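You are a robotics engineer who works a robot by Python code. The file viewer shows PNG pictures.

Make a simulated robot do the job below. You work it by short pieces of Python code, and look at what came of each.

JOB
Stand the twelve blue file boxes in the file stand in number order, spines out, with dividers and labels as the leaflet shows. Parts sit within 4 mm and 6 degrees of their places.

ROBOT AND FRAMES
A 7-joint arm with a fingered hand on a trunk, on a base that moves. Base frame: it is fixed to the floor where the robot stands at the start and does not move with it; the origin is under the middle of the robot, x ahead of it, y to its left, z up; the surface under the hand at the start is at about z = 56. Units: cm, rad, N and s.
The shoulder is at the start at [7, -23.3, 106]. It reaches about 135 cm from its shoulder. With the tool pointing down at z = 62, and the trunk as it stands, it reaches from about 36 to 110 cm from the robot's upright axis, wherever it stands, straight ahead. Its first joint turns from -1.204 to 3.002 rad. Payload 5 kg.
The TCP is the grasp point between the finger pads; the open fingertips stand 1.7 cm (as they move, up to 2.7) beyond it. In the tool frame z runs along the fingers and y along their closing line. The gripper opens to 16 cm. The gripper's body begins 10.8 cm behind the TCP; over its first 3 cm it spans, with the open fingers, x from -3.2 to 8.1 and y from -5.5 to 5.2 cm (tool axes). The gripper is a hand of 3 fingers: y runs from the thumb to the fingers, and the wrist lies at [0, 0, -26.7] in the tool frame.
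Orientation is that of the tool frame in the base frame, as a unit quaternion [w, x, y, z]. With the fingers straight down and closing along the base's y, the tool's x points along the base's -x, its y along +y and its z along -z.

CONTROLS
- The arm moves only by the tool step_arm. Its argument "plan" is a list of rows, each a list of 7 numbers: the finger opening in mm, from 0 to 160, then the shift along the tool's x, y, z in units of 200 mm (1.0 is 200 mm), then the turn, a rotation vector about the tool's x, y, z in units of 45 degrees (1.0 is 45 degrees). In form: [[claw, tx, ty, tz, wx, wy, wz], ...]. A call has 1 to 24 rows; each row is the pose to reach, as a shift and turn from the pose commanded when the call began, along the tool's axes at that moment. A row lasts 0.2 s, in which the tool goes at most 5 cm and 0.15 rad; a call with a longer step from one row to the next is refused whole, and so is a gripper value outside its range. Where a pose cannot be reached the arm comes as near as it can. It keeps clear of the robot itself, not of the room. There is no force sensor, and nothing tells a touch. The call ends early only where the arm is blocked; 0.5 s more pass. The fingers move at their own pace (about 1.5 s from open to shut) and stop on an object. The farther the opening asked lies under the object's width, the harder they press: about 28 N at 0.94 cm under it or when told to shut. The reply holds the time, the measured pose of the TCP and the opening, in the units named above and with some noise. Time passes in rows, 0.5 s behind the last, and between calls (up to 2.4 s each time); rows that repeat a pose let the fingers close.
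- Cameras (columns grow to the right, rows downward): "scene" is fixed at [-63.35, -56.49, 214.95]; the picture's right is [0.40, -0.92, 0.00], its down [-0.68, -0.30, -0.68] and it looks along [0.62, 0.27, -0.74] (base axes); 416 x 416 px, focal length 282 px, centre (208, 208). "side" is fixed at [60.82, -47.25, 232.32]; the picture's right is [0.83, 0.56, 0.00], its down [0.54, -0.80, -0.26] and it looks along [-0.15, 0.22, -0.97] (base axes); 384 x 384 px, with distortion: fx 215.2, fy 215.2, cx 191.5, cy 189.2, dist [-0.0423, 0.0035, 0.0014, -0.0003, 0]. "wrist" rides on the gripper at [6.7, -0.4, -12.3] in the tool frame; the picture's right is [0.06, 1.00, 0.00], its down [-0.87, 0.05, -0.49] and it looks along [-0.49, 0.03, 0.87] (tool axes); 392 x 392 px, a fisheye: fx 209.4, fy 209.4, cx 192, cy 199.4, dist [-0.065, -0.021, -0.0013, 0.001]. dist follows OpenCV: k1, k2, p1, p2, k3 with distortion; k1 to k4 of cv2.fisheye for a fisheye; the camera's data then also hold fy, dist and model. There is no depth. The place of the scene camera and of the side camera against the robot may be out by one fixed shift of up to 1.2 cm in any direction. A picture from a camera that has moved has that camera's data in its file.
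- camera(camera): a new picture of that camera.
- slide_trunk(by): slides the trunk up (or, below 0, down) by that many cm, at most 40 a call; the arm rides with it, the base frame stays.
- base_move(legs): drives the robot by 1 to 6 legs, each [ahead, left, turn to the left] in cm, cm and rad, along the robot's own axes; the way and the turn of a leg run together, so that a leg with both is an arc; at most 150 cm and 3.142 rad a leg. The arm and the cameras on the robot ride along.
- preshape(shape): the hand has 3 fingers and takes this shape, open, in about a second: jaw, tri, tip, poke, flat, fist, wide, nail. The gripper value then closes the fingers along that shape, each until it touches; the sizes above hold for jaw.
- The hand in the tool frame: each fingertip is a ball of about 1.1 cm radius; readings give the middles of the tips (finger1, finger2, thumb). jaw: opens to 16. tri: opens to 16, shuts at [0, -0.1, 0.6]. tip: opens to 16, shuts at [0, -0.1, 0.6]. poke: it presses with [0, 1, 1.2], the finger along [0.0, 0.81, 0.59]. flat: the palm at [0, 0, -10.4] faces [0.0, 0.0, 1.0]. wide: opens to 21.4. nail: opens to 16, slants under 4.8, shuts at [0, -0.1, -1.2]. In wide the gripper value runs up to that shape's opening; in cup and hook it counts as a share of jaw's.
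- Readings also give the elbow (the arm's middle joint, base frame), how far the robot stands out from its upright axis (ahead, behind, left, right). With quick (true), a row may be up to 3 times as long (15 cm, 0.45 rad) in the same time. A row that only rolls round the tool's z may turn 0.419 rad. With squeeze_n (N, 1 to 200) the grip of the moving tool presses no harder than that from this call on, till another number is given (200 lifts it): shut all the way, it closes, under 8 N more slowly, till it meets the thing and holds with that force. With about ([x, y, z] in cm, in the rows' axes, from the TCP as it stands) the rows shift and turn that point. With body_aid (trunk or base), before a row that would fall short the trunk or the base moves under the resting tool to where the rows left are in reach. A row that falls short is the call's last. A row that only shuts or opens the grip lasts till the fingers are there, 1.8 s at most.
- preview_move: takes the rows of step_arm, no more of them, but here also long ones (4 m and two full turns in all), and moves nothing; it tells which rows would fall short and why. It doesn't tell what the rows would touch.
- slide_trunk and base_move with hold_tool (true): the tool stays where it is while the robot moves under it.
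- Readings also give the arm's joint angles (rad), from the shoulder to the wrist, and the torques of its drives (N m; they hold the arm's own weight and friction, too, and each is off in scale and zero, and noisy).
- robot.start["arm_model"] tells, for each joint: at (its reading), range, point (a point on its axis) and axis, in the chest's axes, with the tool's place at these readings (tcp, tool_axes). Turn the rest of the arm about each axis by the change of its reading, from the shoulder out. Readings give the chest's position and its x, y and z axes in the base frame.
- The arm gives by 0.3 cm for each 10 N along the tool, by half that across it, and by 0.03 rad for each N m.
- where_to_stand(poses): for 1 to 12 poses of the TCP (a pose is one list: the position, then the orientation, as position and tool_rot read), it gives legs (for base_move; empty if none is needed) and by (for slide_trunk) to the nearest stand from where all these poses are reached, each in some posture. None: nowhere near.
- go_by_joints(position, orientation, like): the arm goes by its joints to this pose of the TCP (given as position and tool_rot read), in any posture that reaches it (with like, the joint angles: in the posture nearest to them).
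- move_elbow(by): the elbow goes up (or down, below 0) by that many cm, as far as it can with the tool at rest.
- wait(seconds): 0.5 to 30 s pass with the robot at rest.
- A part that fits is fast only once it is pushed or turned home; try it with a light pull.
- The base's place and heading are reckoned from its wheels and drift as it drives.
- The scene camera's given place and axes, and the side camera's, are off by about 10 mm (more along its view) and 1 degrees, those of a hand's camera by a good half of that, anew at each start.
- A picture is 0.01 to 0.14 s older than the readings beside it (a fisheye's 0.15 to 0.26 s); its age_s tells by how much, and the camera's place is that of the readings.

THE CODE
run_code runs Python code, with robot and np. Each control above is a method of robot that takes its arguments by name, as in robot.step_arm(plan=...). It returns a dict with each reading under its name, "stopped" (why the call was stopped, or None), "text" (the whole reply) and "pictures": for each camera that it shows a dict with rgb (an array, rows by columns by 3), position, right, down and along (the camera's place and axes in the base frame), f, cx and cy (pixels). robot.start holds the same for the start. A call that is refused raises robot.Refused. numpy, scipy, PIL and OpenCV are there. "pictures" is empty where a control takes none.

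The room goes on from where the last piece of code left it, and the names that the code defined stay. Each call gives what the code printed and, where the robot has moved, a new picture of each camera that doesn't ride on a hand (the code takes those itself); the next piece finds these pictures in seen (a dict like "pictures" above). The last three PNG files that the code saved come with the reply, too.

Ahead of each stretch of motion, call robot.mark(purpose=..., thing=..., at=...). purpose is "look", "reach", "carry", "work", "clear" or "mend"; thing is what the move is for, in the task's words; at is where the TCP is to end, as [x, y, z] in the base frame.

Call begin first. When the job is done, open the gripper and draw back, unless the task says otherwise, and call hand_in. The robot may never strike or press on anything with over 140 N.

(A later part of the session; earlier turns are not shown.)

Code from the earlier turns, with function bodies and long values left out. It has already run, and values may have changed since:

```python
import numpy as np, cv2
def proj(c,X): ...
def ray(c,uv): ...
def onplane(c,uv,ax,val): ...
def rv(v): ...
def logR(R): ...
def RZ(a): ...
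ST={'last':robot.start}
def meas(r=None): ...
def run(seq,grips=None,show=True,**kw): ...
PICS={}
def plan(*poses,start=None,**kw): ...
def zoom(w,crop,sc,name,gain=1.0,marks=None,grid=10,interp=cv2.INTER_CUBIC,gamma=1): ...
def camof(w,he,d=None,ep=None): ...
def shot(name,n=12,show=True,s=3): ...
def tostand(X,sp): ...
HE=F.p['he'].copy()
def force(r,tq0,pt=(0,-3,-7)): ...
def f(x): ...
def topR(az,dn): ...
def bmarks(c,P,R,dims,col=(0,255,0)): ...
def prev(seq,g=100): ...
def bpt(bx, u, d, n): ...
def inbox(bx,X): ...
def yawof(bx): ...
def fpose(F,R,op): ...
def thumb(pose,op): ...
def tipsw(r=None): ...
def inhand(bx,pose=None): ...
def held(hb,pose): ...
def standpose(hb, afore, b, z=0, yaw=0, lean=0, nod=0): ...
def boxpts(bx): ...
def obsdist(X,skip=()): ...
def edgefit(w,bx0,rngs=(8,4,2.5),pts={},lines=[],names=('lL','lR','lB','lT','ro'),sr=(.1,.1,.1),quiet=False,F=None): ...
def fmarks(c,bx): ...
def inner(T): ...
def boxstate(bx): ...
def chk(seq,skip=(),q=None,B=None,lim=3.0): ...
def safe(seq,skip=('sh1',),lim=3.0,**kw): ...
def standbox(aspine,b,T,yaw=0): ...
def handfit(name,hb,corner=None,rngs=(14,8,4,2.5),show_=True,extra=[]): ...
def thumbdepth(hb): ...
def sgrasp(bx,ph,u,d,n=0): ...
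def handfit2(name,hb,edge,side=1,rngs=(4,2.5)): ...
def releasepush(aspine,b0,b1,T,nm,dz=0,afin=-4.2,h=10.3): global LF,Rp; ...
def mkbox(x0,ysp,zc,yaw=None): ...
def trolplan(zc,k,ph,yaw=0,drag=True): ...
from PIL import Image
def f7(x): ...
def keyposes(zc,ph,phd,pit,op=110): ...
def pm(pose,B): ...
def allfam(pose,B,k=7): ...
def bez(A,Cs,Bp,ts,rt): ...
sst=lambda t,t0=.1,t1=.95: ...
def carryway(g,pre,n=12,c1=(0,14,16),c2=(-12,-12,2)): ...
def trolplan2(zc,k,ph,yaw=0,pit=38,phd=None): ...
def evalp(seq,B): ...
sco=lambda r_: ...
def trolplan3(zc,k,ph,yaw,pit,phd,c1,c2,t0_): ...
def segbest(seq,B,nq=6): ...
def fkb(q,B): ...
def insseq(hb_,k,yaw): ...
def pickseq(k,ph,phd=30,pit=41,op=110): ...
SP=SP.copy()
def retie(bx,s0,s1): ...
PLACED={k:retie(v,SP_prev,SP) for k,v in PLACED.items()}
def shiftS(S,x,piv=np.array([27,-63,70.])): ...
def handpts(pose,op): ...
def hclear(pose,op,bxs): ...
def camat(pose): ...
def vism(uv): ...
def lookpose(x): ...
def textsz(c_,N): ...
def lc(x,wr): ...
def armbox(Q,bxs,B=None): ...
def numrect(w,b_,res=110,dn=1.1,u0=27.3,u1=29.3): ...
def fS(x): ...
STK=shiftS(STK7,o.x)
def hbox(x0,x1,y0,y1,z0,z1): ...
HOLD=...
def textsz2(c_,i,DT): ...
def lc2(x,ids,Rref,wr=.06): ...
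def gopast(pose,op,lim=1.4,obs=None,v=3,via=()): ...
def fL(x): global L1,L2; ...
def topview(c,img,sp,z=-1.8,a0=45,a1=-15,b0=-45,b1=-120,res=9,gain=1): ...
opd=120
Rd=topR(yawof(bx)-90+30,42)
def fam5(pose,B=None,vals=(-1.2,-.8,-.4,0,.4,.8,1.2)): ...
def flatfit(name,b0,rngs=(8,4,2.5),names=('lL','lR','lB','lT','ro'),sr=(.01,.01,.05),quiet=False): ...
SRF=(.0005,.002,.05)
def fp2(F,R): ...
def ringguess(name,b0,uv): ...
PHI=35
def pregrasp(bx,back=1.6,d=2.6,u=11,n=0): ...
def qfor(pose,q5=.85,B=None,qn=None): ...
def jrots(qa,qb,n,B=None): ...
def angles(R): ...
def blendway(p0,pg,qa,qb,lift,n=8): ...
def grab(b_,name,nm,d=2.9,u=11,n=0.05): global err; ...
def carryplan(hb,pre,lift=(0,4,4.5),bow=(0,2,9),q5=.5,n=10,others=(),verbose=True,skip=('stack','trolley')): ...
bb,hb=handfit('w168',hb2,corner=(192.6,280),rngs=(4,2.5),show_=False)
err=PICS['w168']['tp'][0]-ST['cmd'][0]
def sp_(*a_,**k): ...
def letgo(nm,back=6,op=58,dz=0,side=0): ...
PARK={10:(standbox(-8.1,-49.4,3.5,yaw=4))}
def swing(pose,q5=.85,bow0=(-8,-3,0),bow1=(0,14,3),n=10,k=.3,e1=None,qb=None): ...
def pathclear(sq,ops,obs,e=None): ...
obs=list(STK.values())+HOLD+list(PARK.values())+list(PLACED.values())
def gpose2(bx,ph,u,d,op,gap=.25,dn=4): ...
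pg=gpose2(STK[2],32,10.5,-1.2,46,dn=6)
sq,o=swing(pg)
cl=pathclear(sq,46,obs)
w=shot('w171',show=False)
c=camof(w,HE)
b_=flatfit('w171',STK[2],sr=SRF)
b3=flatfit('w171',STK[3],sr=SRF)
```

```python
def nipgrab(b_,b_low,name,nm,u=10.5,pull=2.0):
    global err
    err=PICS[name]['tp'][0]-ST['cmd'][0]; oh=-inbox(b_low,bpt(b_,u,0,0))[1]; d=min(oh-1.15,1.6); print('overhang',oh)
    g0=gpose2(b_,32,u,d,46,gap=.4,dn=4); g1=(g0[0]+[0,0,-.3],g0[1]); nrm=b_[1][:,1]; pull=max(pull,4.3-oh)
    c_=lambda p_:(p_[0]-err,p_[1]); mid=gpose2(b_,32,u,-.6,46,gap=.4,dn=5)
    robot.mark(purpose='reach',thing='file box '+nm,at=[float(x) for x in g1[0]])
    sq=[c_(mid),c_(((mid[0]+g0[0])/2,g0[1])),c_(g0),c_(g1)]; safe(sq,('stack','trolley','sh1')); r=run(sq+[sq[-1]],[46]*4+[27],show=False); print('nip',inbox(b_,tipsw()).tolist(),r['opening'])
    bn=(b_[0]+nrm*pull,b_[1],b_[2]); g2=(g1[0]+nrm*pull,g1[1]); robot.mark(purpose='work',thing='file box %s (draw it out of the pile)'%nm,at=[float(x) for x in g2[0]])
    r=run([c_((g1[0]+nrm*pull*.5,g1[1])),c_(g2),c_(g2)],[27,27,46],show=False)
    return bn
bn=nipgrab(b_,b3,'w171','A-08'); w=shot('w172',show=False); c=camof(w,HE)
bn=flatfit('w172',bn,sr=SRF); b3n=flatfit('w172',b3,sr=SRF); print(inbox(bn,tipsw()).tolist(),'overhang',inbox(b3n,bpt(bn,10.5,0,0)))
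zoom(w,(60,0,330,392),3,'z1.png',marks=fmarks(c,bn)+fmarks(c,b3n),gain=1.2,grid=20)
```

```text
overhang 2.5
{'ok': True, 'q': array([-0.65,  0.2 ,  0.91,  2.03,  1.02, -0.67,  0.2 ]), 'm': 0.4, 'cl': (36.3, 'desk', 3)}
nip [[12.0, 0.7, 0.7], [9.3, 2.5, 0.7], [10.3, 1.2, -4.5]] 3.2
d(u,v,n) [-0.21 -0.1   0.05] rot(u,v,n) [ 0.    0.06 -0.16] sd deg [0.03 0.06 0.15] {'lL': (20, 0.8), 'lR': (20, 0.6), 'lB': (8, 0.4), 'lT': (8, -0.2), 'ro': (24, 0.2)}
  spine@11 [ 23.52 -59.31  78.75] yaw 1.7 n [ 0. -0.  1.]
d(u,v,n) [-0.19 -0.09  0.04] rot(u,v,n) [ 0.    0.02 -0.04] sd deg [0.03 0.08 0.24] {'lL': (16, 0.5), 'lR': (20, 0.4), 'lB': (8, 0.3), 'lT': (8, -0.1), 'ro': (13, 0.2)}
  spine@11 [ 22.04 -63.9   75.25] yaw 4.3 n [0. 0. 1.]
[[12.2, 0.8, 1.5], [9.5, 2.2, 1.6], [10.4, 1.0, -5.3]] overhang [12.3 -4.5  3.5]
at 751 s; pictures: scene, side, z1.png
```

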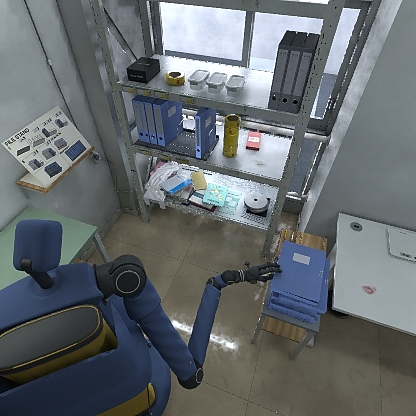

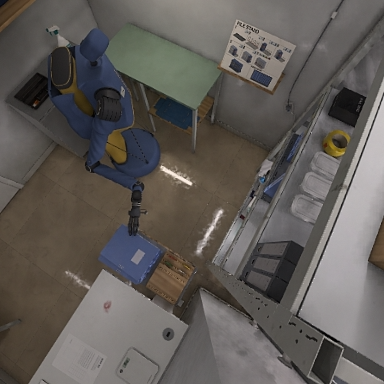

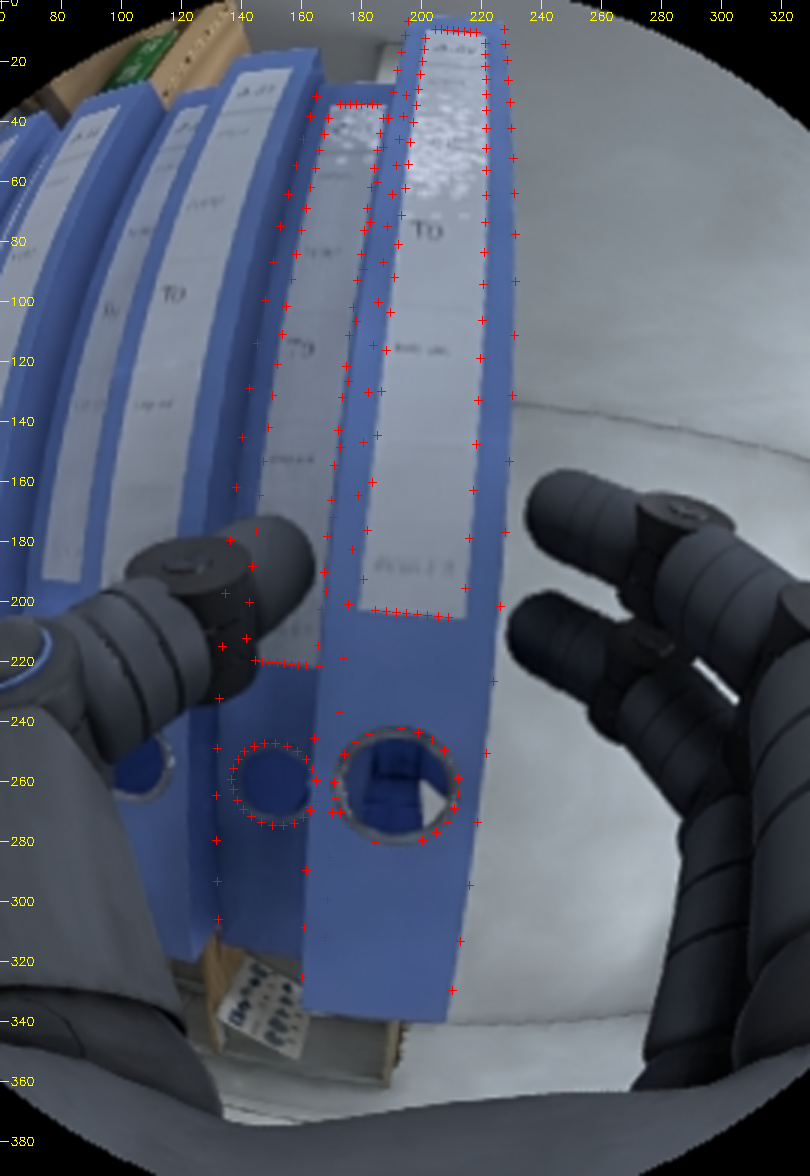

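```python
STK[3]=b3n
def grabfit(b_,name,nm,nxt):
    global hb
    r=grab(b_,name,nm); w=shot(nxt,show=False); bb=edgefit(w,b_,sr=(.003,.05,.1)); hb=inhand(bb,w['tp']); print(inbox(bb,tipsw()).tolist()); assert 2.8<r['opening']<3.5 and thumbdepth(hb)>2.3; return bb
bb=grabfit(bn,'w172','A-08','w173'); del STK[2]
err=np.array([-.45,.05,.2]); pre=standpose(hb,-12.5,-78.5,1.4,nod=-4)
sq,o,cl=carryplan(hb,pre,others=[STK[3],STK[4]]); print(len(sq),armbox(o['Q'],list(STK.values())))
```

```text
{'ok': True, 'q': array([-0.69,  0.19,  0.88,  2.01,  0.99, -0.57,  0.27]), 'm': 0.43, 'cl': (36.1, 'desk', 1)}
t 752.3 stop None pos [23.41, -61.66, 78.83] open 2.99 q [-0.695, 0.182, 0.867, 2.044, 1.026, -0.581, 0.239] elbow [-40.43, -40.33, 74.51] base [-48.7, 4.1, 0.815] chest [-48.45, 3.39, 118.11]
  err [-0.54  0.24  0.03] [ 0.25  0.14 -0.31]
[[12.3, 2.0, 0.8], [9.9, 3.7, 0.9], [11.0, 2.7, -4.3]]
d(u,v,n) [-0.02  0.06 -0.01] rot(u,v,n) [-0.03 -0.04  0.16] sd deg [0.18 0.06 0.13] {'lL': (20, 0.6), 'lR': (20, 0.7), 'lB': (8, 0.3), 'lT': (8, -0.3), 'ro': (24, 0.0)}
[[12.4, 2.1, 0.8], [9.9, 3.8, 0.9], [11.0, 2.7, -4.3]]
{'ok': True, 'q': array([-0.26,  0.55,  0.62,  1.82,  0.48,  0.16,  2.06]), 'm': 0.28, 'cl': (37.5, 'desk', 0)}
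0 [ 24. -61.  80.] [-53.   0.  -0.] ((9.3, 'desk'), 1.6) [-0.68  0.19  0.87  2.05  1.02 -0.59  0.23]
2 [ 24. -56.  86.] [-53.  -0.   1.] ((16.8, 'desk'), 6.8) [-0.62  0.2   0.87  2.17  1.1  -0.64  0.06]
4 [ 28. -52.  91.] [-48.  -4.  10.] ((20.8, 'desk'), 9.4) [-0.57  0.24  0.88  2.22  1.05 -0.63  0.15]
6 [ 31. -48.  95.] [-43.  -8.  20.] ((24.0, 'desk'), 10.8) [-0.54  0.28  0.86  2.23  0.99 -0.59  0.32]
8 [ 35. -44.  98.] [-39. -12.  30.] ((23.7, 'postR'), 11.6) [-0.5   0.32  0.83  2.23  0.94 -0.54  0.51]
10 [ 38. -40.  99.] [-33. -16.  39.] ((19.1, 'postR'), 11.8) [-0.48  0.36  0.8   2.2   0.88 -0.47  0.72]
12 [ 42. -37. 100.] [-28. -20.  48.] ((15.6, 'postR'), 14.7) [-0.46  0.39  0.76  2.16  0.82 -0.39  0.94]
14 [ 45. -33. 100.] [-23. -24.  56.] ((13.8, 'postR'), 20.5) [-0.44  0.42  0.73  2.1   0.76 -0.29  1.17]
16 [ 47. -30. 100.] [-17. -27.  65.] ((14.7, 'postR'), 27.6) [-0.42  0.45  0.7   2.04  0.7  -0.19  1.38]
18 [ 50. -26. 101.] [-12. -31.  72.] ((12.6, 'sh1'), 34.1) [-0.38  0.47  0.67  1.98  0.64 -0.08  1.58]
20 [ 53. -23. 101.] [ -5. -34.  79.] ((7.8, 'sh1'), 39.5) [-0.34  0.5   0.65  1.91  0.58  0.02  1.78]
22 [ 55. -19. 102.] [  1. -37.  86.] ((3.8, 'sh1'), 44.1) [-0.3   0.54  0.62  1.85  0.52  0.11  1.97]
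24 [ 57. -17. 103.] [  5. -39.  90.] ((2.7, 'sh1'), 46.7) [-0.26  0.55  0.62  1.82  0.48  0.16  2.06]
25 20.0
at 752 s; pictures: scene, side
```

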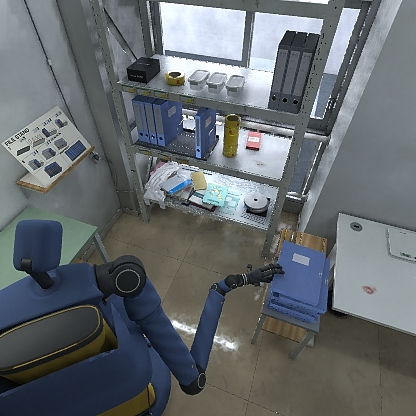

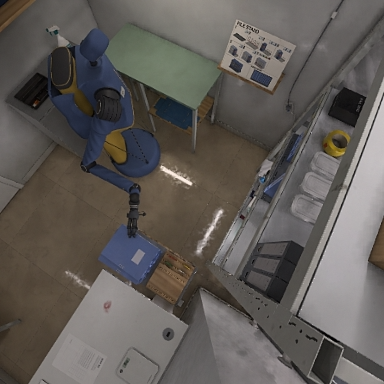

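```python
def fit24(sq): return sq if len(sq)!=25 else sq[:-2]+sq[-1:]
sq=fit24(sq); safe(sq,('stack','trolley','sh1'))
robot.mark(purpose='carry',thing='file box A-08 (to stand aside until its turn)',at=[float(x) for x in pre[0]])
run(sq,12); bb,hb2=handfit('w174',hb); print(thumbdepth(hb2))
```

```text
{'ok': True, 'q': array([-0.26,  0.55,  0.62,  1.82,  0.48,  0.16,  2.06]), 'm': 0.28, 'cl': (37.5, 'desk', 0)}
t 758.3 stop None pos [56.52, -17.39, 102.77] open 2.99 q [-0.29, 0.576, 0.588, 1.847, 0.527, 0.127, 2.065] elbow [-10.77, -36.25, 73.23] base [-48.69, 4.1, 0.815] chest [-48.29, 3.54, 118.12]
  err [-0.14 -0.19  0.17] [ 0.18  0.29 -0.16]
d(u,v,n) [ 0.22 -0.08  0.14] rot(u,v,n) [ 0.1   0.93 -4.15] sd deg [0.31 0.05 0.12] {'lL': (20, -0.3), 'lR': (20, -0.3), 'lB': (8, -0.4), 'lT': (8, 0.1), 'ro': (24, -0.2)}
centre [-24.79 -78.77  15.84] fore-bottom [-12.89 -79.    -0.23] spine-bottom [-36.89 -78.97  -0.08] yaw -0.1 lean -0.8 nod 0.4
inner corner pred [197.6 280. ]
2.641263066583111
at 758 s; pictures: scene, side, z1.png, z2.png
```

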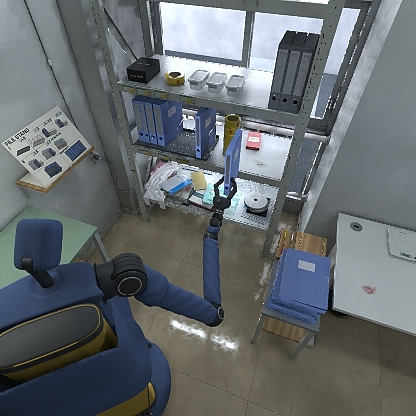

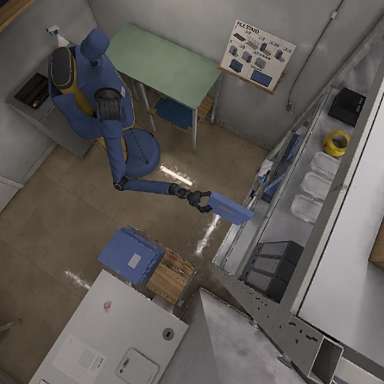

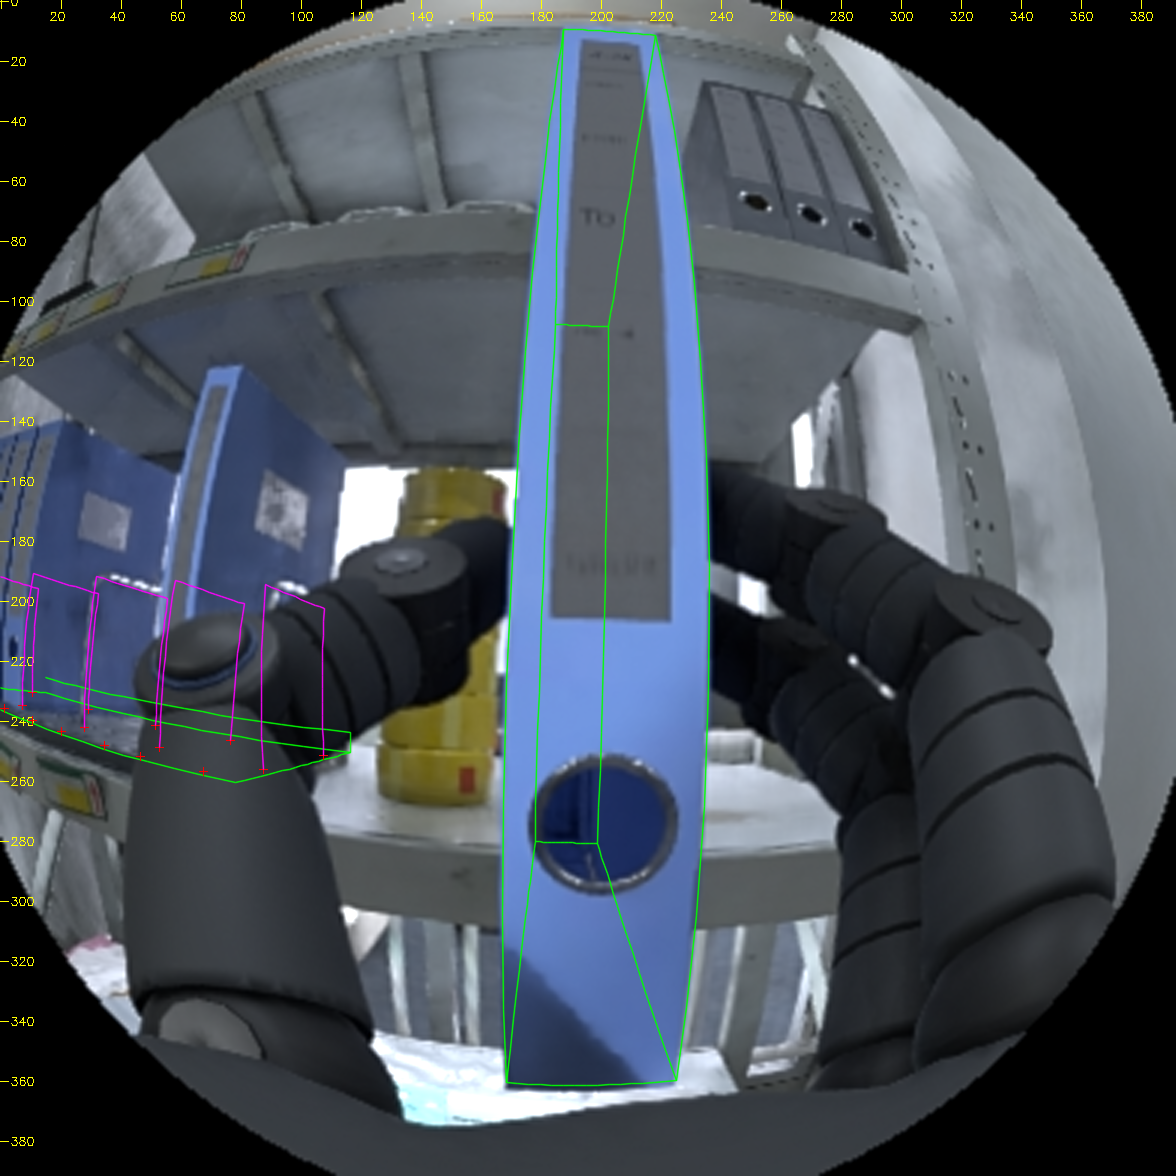

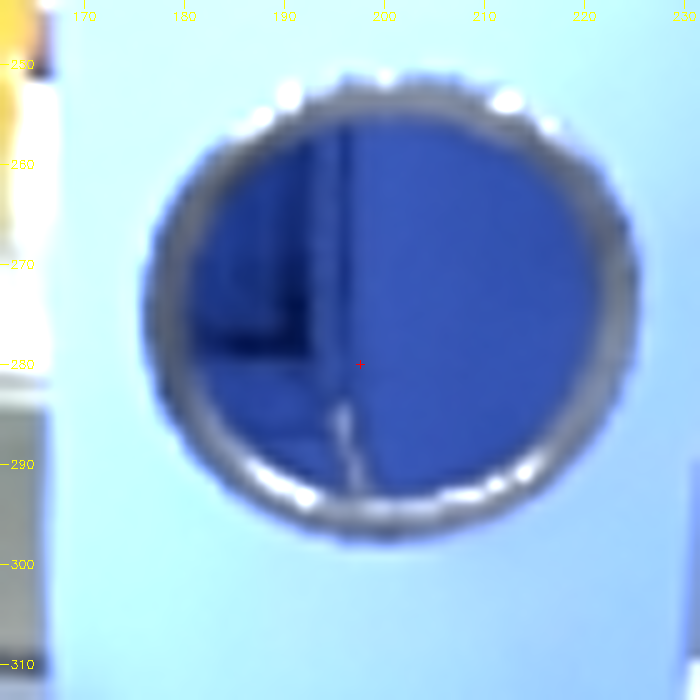

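```python
ims=[]
for nm,b_ in (('w173',held(hb,PICS['w173']['tp'])),('w172',bn),('w174',bb)):
    w=PICS[nm]; c=camof(w,HE); pts=np.array([inner(3.5),(-15.85,-11.85,-1.55),(-15.85,-11.85,1.75)])@b_[1].T+b_[0]; ic=proj(c,pts); print(nm,ic.round(1).tolist())
    x0,y0=int(ic[0,0])-28,int(ic[0,1])-25; ims.append(zoom(w,(x0,y0,x0+48,y0+55),9,None,marks=[(ic,(255,0,0))],gain=2.3))
Image.fromarray(np.hstack(ims)).save('z1.png')
```

```text
w173 [[196.2, 270.9], [177.9, 270.1], [197.4, 270.9]]
w172 [[200.8, 260.3], [183.4, 258.8], [201.9, 260.4]]
w174 [[197.6, 280.0], [179.1, 279.5], [198.8, 280.0]]
at 758 s; pictures: z1.png
```

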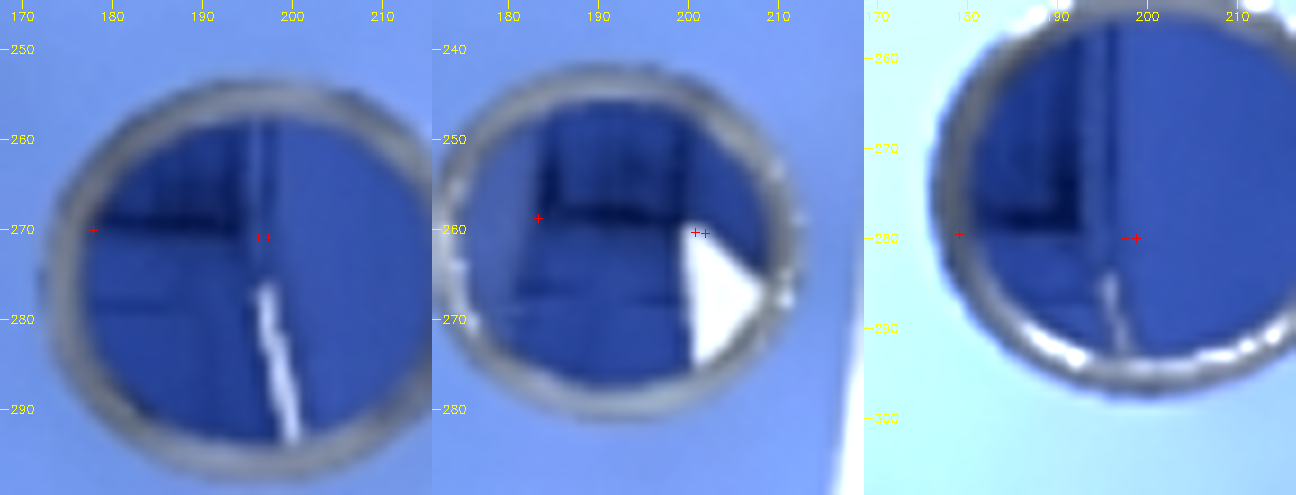

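```python
def inner(T): return (-15.85,-11.85,1.27) if T<4 else (-15.85,-11.85,T/2-0.2)
bb,hb=handfit('w174',hb2,corner=(192.6,279.7),rngs=(4,2.5),show_=False); err=PICS['w174']['tp'][0]-ST['cmd'][0]; print(err)
w=PICS['w174']; c=camof(w,HE)
print('tape foot',tostand(onplane(c,[(126,263),(145,267.5),(164,265)],2,SP[2]-1.75),SP).round(1).tolist(),'shelf edge z',[tostand(c['position']+ray(c,uv)[0]*t,SP)[0].round(1).tolist() for uv in [(130,279.5),(260,281.5)] for t in [(-10-tostand(c['position'],SP)[0][0])/(RZ(-SP[3])@ray(c,uv)[0])[0]]])
def parkseq(b):
    return plan(sp_(-4,b-.2,-.4,nod=-.5),sp_(8.5,b,-.7,nod=-.3),sp_(12.8,b,-1.2),sp_(13,b,-1.85),v=3.5)
sq=parkseq(-78.2); o=safe(sq,('sh1',)); print(len(sq),o['Q'][-1],[obsdist(boxpts(held(hb,(p_+err,R_))),('sh1',)) for p_,R_ in sq[-3:]])
robot.mark(purpose='carry',thing='file box A-08 (to stand aside until its turn)',at=[float(x) for x in sq[-1][0]]); tq0=np.array(ST['last']['joint torques'])
r=run(sq,12); bb,hb2=handfit('w175',hb,rngs=(8,4,2.5))
```

```text
d(u,v,n) [0. 0. 0.] rot(u,v,n) [1.37 0.01 0.02] sd deg [0.13 0.05 0.09] {'lL': (20, -0.2), 'lR': (20, -0.3), 'lB': (8, -0.4), 'lT': (8, 0.1), 'ro': (24, -0.2)}
centre [-24.79 -78.48  15.84] fore-bottom [-12.89 -78.43  -0.23] spine-bottom [-36.88 -78.97  -0.08] yaw 1.3 lean -0.8 nod 0.3
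[-0.18 -0.13  0.18]
tape foot [[7.8, -62.4, -1.8], [4.2, -68.5, -1.8], [10.3, -72.8, -1.8]] shelf edge z [[-10.0, -68.2, -1.7], [-10.0, -93.0, -1.4]]
{'ok': True, 'q': array([0.28, 0.73, 0.37, 1.09, 0.45, 0.4 , 2.13]), 'm': 0.74, 'cl': (14.7, 'tape', 8)}
9 [0.28 0.73 0.37 1.09 0.45 0.4  2.13] [(0.4, 'tape'), (0.5, 'tape'), (0.5, 'tape')]
t 760.6 stop None pos [82.06, -14.93, 100.95] open 3.02 q [0.264, 0.726, 0.372, 1.147, 0.452, 0.37, 2.11] elbow [10.44, -22.84, 79.5] base [-48.7, 4.09, 0.815] chest [-47.97, 3.68, 118.1]
  err [-0.31 -0.18  0.11] [-0.17  0.07 -0.41]
d(u,v,n) [ 0.04 -0.   -0.04] rot(u,v,n) [ 0.18 -0.27 -0.82] sd deg [0.37 0.06 0.13] {'lL': (20, -0.4), 'lR': (20, -0.5), 'lB': (8, -0.5), 'lT': (8, 0.2), 'ro': (24, -0.3)}
centre [  0.99 -78.24  13.94] fore-bottom [ 12.76 -78.24  -2.23] spine-bottom [-11.24 -78.17  -1.88] yaw -0.2 lean 0.1 nod 0.8
inner corner pred [191.6 281.6]
at 761 s; pictures: scene, side, z1.png, z2.png
```

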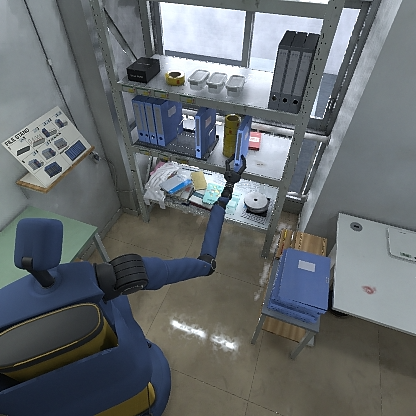

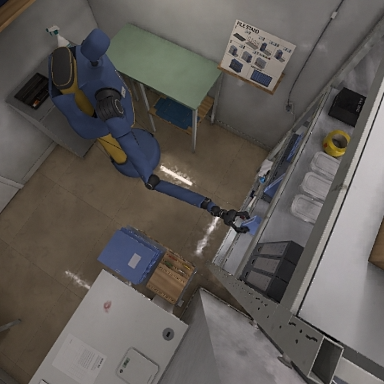

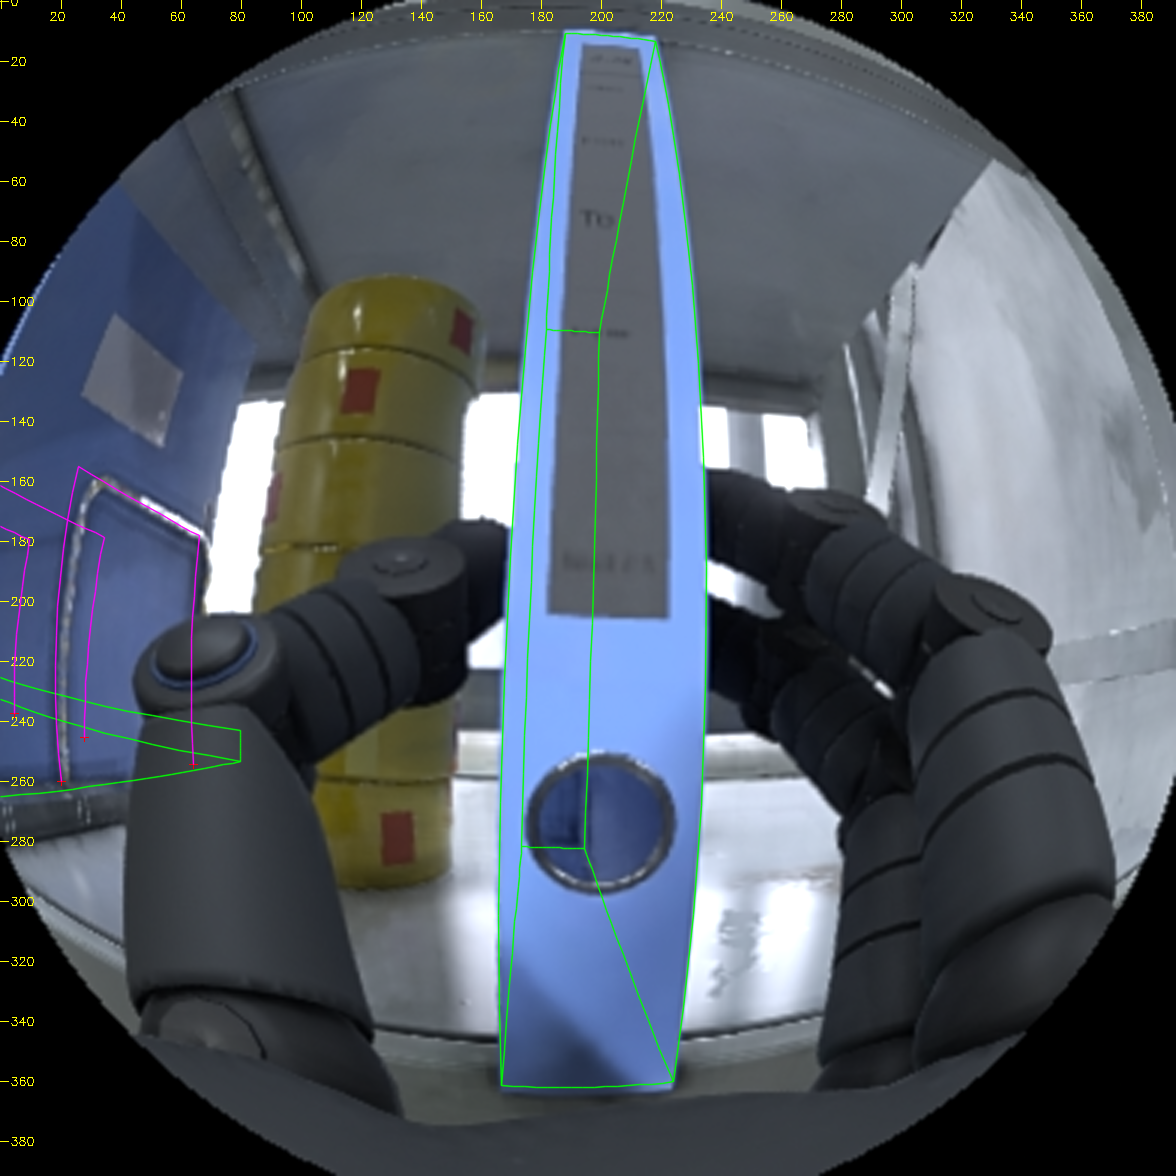

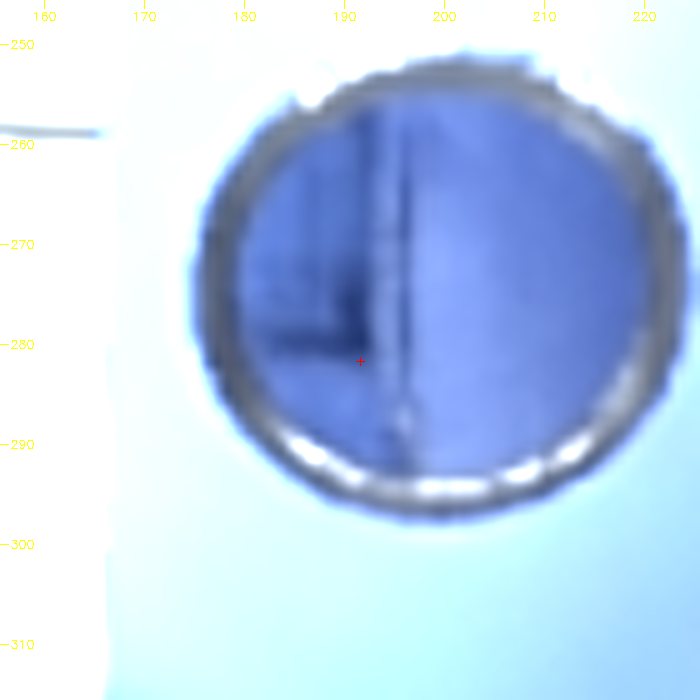

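```python
c0=ST['cmd']; tq0=np.array(ST['last']['joint torques']); r=run([(c0[0]+[0,0,-.22],c0[1])],12); print(force(r,tq0,(0,0,0))[0])
letgo('A-08',op=60); w=shot('w176',show=False); c=camof(w,HE)
def shelfbox(a_,b_,yaw=0): x_=standbox(a_,b_,3.5,yaw); return (x_[0]+[0,0,-1.8],x_[1],x_[2])
b8=edgefit(w,shelfbox(-11.2,-78.2),rngs=(8,4,2.5),sr=(.002,.02,.004)); boxstate(b8); PARK[8]=b8
zoom(w,(0,0,392,392),3,'z1.png',marks=fmarks(c,b8),gain=1.1,grid=20)
```

```text
t 761.0 stop None pos [82.07, -14.93, 100.93] open 3.02 q [0.264, 0.728, 0.372, 1.143, 0.452, 0.372, 2.11] elbow [10.44, -22.84, 79.5] base [-48.69, 4.1, 0.817] chest [-48.16, 3.66, 118.14]
  err [-0.3  -0.18  0.31] [-0.17  0.22 -0.41]
[-0.3 -0.9 -5. ]
{'ok': True, 'q': array([0.13, 0.7 , 0.43, 1.29, 0.48, 0.32, 2.12]), 'm': 0.88, 'cl': (16.7, 'tape', 0)}
t 763.1 stop None pos [76.34, -15.35, 100.64] open 6.12 q [0.113, 0.696, 0.424, 1.332, 0.487, 0.293, 2.105] elbow [5.7, -26.52, 76.97] base [-48.69, 4.1, 0.817] chest [-48.11, 3.62, 118.16]
  err [-0.04 -0.16  0.02] [-0.07  0.23 -0.2 ]
d(u,v,n) [-0.07  0.17 -0.26] rot(u,v,n) [ 0.01 -0.04 -1.  ] sd deg [0.12 0.09 0.23] {'lL': (20, -0.7), 'lR': (20, -0.8), 'lB': (8, -0.3), 'lT': (8, 0.1), 'ro': (23, 0.2)}
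centre [  0.74 -77.95  13.92] fore-bottom [ 12.46 -77.93  -2.29] spine-bottom [-11.54 -77.94  -1.87] yaw 0.0 lean 0.0 nod 1.0
at 763 s; pictures: scene, side, z1.png
```

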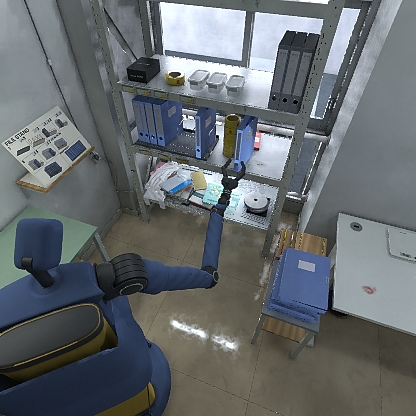

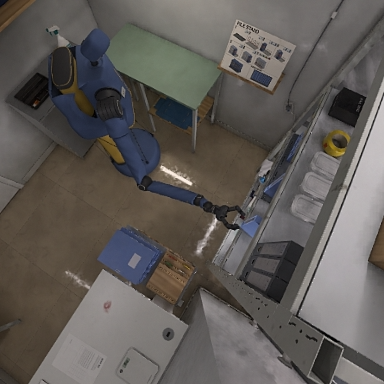

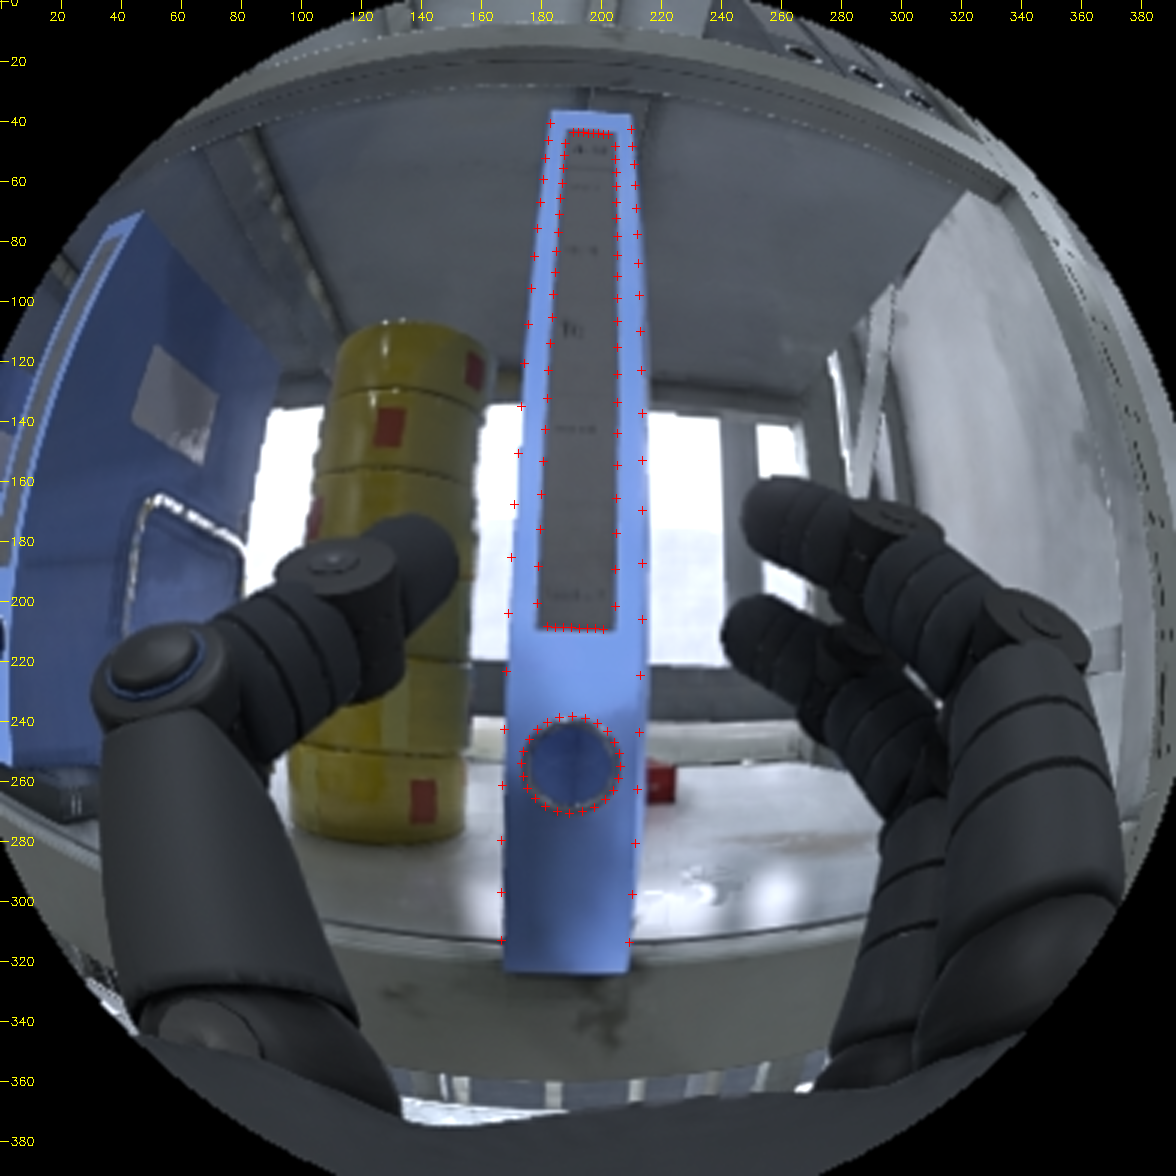

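```python
def hoverdrag(i,nm,name,pit=43,phd=30,op=120,df=4.4,q5=.7):
    global Rd,opd
    bx=STK[i]; opd=op; Rd=topR(yawof(bx)-90+phd,pit); Hv=fpose(bpt(bx,15,df-.5,3.3),Rd,op); obs=list(STK.values())+HOLD+list(PARK.values())+list(PLACED.values())
    print('thumb at drag',inbox(bx,thumb(fpose(bpt(bx,15,df,.45),Rd,op),op)),hclear(fpose(bpt(bx,15,df,.9),Rd,op),op,[STK[j] for j in STK if j>i]+HOLD))
    sq,o=swing(Hv,q5=q5,bow1=(0,9,8)); sq=fit24(sq); ops=list(np.interp(np.arange(len(sq)),[0,3,9],[ST['grip'],ST['grip'],op])); cl=pathclear(sq,ops,obs); print(len(sq),o['Q'][::3],o['Q'][-1],armbox(o['Q'],obs))
    assert cl>.9 and o['m']>.04 and o['cl'][0]>3
    robot.mark(purpose='reach',thing='file box '+nm,at=[float(x) for x in Hv[0]])
    run(sq,ops); w=shot(name,show=False); c=camof(w,HE); STK[i]=flatfit(name,STK[i],sr=SRF)
    if i+1 in STK: STK[i+1]=flatfit(name,STK[i+1],sr=SRF)
    zoom(w,(0,0,392,392),3,'z1.png',marks=sum([fmarks(c,STK[j]) for j in (i,i+1) if j in STK],[])+bmarks(c,*STK[i]),gain=1.2,grid=20)
hoverdrag(3,'A-11','w177')
```

```text
thumb at drag [ 10.1  -4.1 -10. ] 1.5
{'ok': True, 'q': array([-0.29,  0.25,  1.32,  2.04,  0.86, -1.45, -0.29]), 'm': 0.12, 'cl': (22.4, 'tape', 0)}
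hand clear [3.4, 5.6, 8.0, 10.9, 13.8, 16.5, 19.2, 22.0, 25.2, 24.8, 22.8, 20.8, 18.6, 16.4, 14.1, 11.5, 9.0, 6.6, 4.3, 2.5, 1.6]
21 [[ 0.09  0.69  0.44  1.34  0.51  0.26  2.08]
 [-0.1   0.61  0.54  1.61  0.64 -0.08  1.76]
 [-0.23  0.56  0.61  1.8   0.77 -0.4   1.41]
 [-0.29  0.51  0.67  1.95  0.94 -0.7   1.  ]
 [-0.35  0.48  0.77  2.04  1.11 -1.    0.54]
 [-0.49  0.49  0.87  2.07  1.35 -1.29  0.09]
 [-0.39  0.3   1.18  2.06  0.99 -1.43 -0.15]] [-0.29  0.25  1.32  2.04  0.86 -1.45 -0.29] 19.5
t 767.8 stop None pos [23.16, -63.03, 75.36] open 11.73 q [0.182, 0.33, 1.503, 2.032, 1.466, -1.262, -1.384] elbow [-4.69, -14.99, 66.93] base [-48.7, 4.1, 0.815] chest [-48.36, 3.54, 118.18]
  err [-0.6   0.08  0.11] [ 0.05 -0.21 -0.05]
d(u,v,n) [-0.09 -0.25  0.08] rot(u,v,n) [0.01 0.36 0.09] sd deg [0.03 0.11 0.15] {'lL': (20, 0.8), 'lR': (20, 0.4), 'lB': (8, 0.0), 'lT': (8, -0.2), 'ro': (20, -0.0)}
  spine@11 [ 21.97 -64.16  75.33] yaw 4.4 n [0.01 0.   1.  ]
d(u,v,n) [ 0.09  0.24 -0.05] rot(u,v,n) [ 0.01  0.19 -0.96] sd deg [0.03 0.15 0.14] {'lL': (20, 0.6), 'lR': (20, 0.3), 'lB': (8, 0.1), 'lT': (8, -0.2), 'ro': (24, 0.5)}
  spine@11 [ 22.69 -61.65  71.78] yaw 2.9 n [0. 0. 1.]
at 768 s; pictures: scene, side, z1.png
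```

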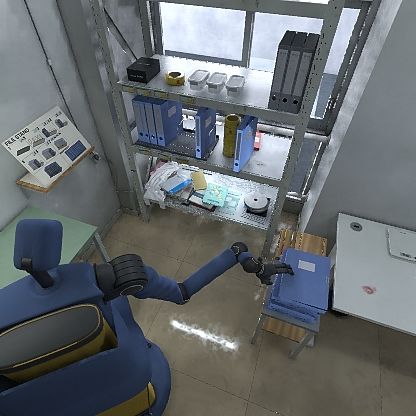

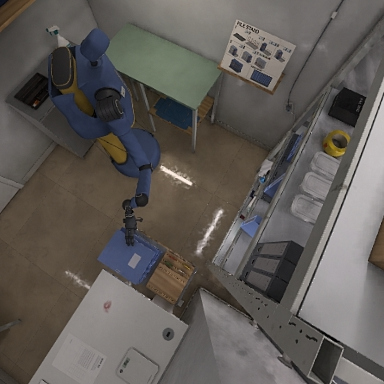

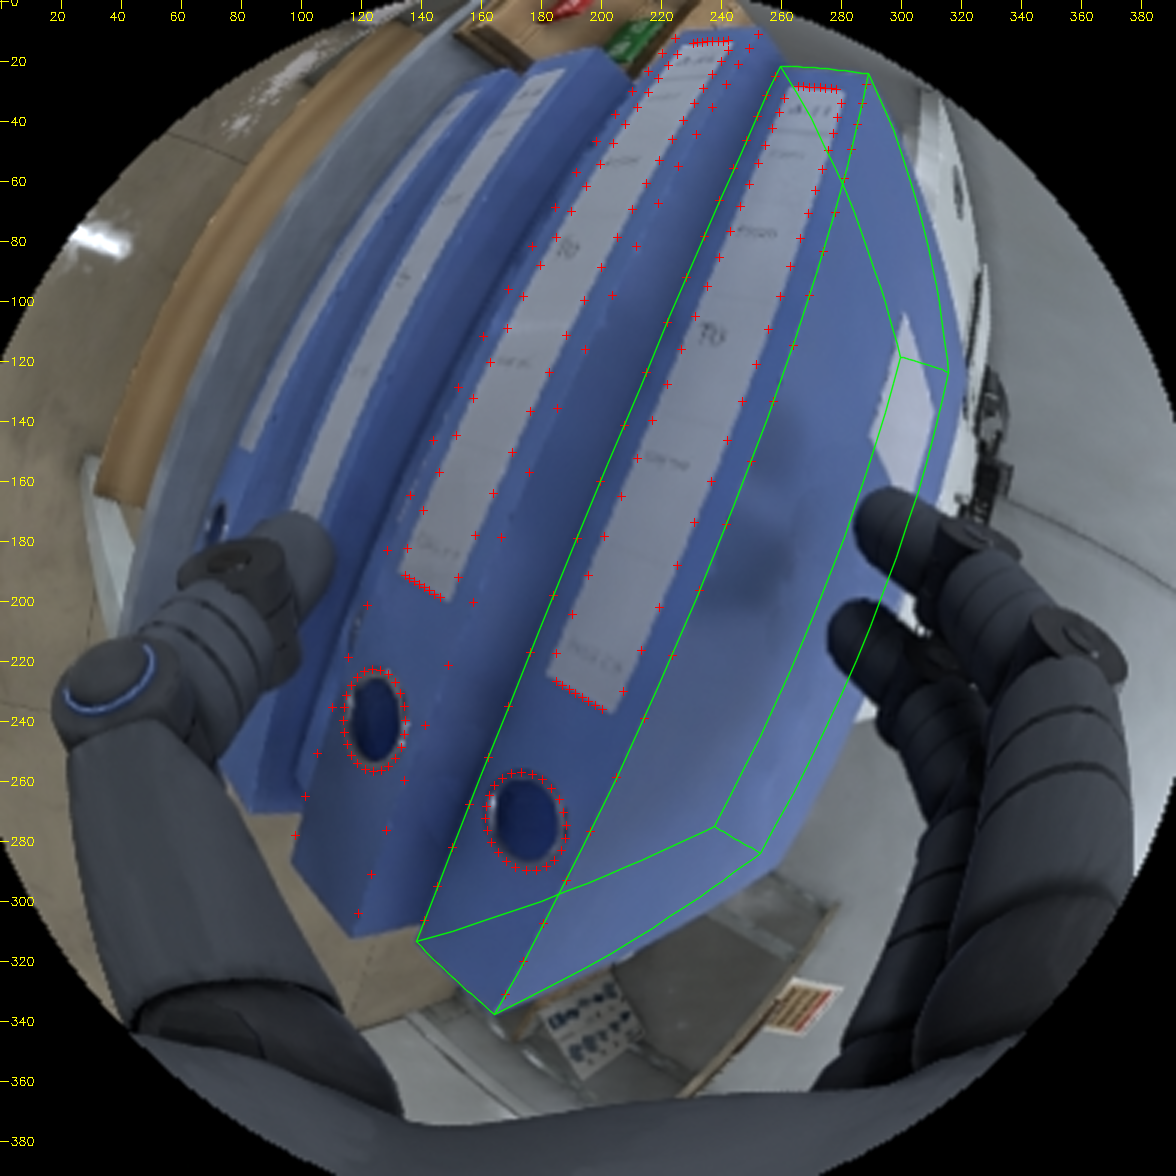

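```python
b1=STK[3]; r=ST['last']; err=PICS['w177']['tp'][0]-ST['cmd'][0]; FT=np.array(r['fingertips']); Fm_=FT[:2].mean(0)
F0=bpt(b1,15,4.4,0.45); nrm=b1[1][:,1]; d0=fp2(F0,Rd); d1=(d0[0]+nrm*7.4+[0,0,.1],Rd)
sq=plan(d0,v=1.3)+plan(d1,start=d0,v=1.6); prev(sq,opd); o=chk(sq,('stack','trolley')); print(o.get('Q'))
bn=(b1[0]+nrm*6.6,b1[1],b1[2]); pg=pregrasp(bn)
for nm,p_ in (('start',d0),('end',d1),('pg',pg)): print(nm); fam5(p_,vals=(-.8,-.4,0,.4,.8,1.2,1.36,1.44))
```

```text
every row is in reach
fingertips at the last pose, as now bent (base frame): [[27.0, -60.1, 77.6], [24.5, -61.7, 77.7], [20.2, -52.8, 67.4]]
{'ok': True, 'q': array([ 0.34,  0.22,  1.52,  2.09,  1.29, -1.13, -1.33]), 'm': 0.18, 'cl': (31.7, 'desk', 2)}
[[ 0.22  0.31  1.54  1.99  1.27 -1.24 -1.24]
 [ 0.25  0.3   1.57  1.99  1.19 -1.22 -1.21]
 [ 0.25  0.29  1.59  1.98  1.11 -1.21 -1.14]
 [ 0.29  0.29  1.6   1.99  1.13 -1.19 -1.2 ]
 [ 0.28  0.27  1.57  2.01  1.17 -1.19 -1.21]
 [ 0.28  0.26  1.54  2.03  1.22 -1.19 -1.23]
 [ 0.3   0.25  1.54  2.05  1.25 -1.17 -1.27]
 [ 0.31  0.23  1.52  2.07  1.27 -1.16 -1.3 ]
 [ 0.33  0.22  1.52  2.08  1.29 -1.14 -1.32]
 [ 0.34  0.22  1.52  2.09  1.29 -1.13 -1.33]]
start
    [-0.49  0.26  1.49  2.   -0.81 -1.38  1.37] E [-31. -37.  71.] self 15
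    [-0.39  0.21  1.48  2.02 -0.41 -1.4   0.91] E [-30. -32.  68.] self 12
    [ 2.6   1.03  1.81  2.02 -0.01 -0.73 -2.66] E [ 19. -31. 140.] self 49
    [ 2.55  1.03  1.83  2.02  0.01 -0.73 -2.64] E [ 19. -30. 139.] self 49
    [-0.33  0.19  1.44  2.02 -0.01 -1.41  0.5 ] E [-29. -29.  67.] self 11
    [-0.33  0.19  1.44  2.02  0.01 -1.41  0.48] E [-29. -29.  67.] self 10
    [ 1.68  0.8   2.05  2.02  0.41 -0.78 -2.23] E [ 29.  -9. 121.] self 51
    [-0.27  0.19  1.4   2.02  0.41 -1.4   0.08] E [-26. -26.  66.] self 11
    [ 0.99  0.5   1.94  2.    0.81 -0.93 -1.78] E [21.  1. 91.] self 43
    [-0.16  0.22  1.39  2.    0.81 -1.38 -0.38] E [-21. -23.  65.] self 12
end
    [-0.45  0.21  1.42  2.12 -0.81 -1.48  1.41] E [-32. -34.  69.] self 12
    [-0.48  0.19  1.34  2.13 -0.41 -1.48  1.08] E [-34. -34.  69.] self 11
    [ 2.2   0.89  2.07  2.13 -0.01 -0.79 -2.39] E [ 25. -18. 136.] self 49
    [ 2.17  0.88  2.07  2.13  0.01 -0.79 -2.37] E [ 25. -17. 136.] self 49
    [-0.5   0.18  1.26  2.13 -0.01 -1.48  0.77] E [-35. -34.  70.] self 11
    [-0.5   0.18  1.26  2.13  0.01 -1.48  0.75] E [-35. -34.  70.] self 11
    [ 1.55  0.61  2.08  2.13  0.41 -0.82 -2.06] E [ 28.   2. 116.] self 48
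    [-0.52  0.2   1.17  2.13  0.41 -1.48  0.44] E [-34. -35.  70.] self 12
    [ 1.02  0.37  1.9   2.12  0.81 -0.92 -1.74] E [19.  9. 90.] self 41
    [-0.52  0.24  1.09  2.12  0.81 -1.48  0.12] E [-33. -36.  71.] self 14
    [ 0.46  0.23  1.59  2.09  1.21 -1.09 -1.4 ] E [ 1. -0. 70.] self 23
    [-0.52  0.3   1.03  2.09  1.21 -1.49 -0.22] E [-30. -38.  72.] self 16
    [ 0.23  0.22  1.45  2.08  1.37 -1.18 -1.27] E [-7. -8. 66.] self 16
    [-0.52  0.32  1.01  2.08  1.37 -1.49 -0.35] E [-29. -39.  72.] self 18
    [ 0.12  0.23  1.38  2.08  1.45 -1.22 -1.21] E [-11. -12.  65.] self 14
    [-0.53  0.34  1.    2.08  1.45 -1.5  -0.41] E [-28. -39.  72.] self 18
pg
    [ 0.78  0.17  2.38  2.05 -0.81 -0.43 -0.46] E [ 7. 12. 77.] self 27
    [ 0.49 -0.05  2.07  2.07 -0.41 -0.35 -0.3 ] E [-10.  11.  68.] self 13
    [ 0.14 -0.16  1.71  2.07 -0.01 -0.33 -0.12] E [-26.   3.  63.] self -5
    [ 0.13 -0.17  1.69  2.07  0.01 -0.33 -0.12] E [-27.   2.  63.] self -5
    [-0.24 -0.14  1.31  2.07  0.41 -0.35  0.06] E [-39. -13.  64.] self -8
    [-0.57  0.01  0.96  2.05  0.81 -0.43  0.22] E [-44. -30.  70.] self 2
    [ 2.24  1.34  2.16  2.05  0.81 -1.92  2.68] E [ 19. -38. 123.] self 43
    [-0.84  0.26  0.66  2.03  1.21 -0.56  0.36] E [-42. -46.  80.] self 18
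    [ 1.69  1.21  2.5   2.03  1.21 -1.99  2.55] E [ 24. -30. 117.] self 43
    [-0.93  0.37  0.55  2.01  1.37 -0.63  0.4 ] E [-38. -51.  85.] self 24
    [-0.97  0.43  0.5   2.01  1.45 -0.66  0.42] E [-36. -53.  87.] self 27
at 768 s; pictures: scene, side
```

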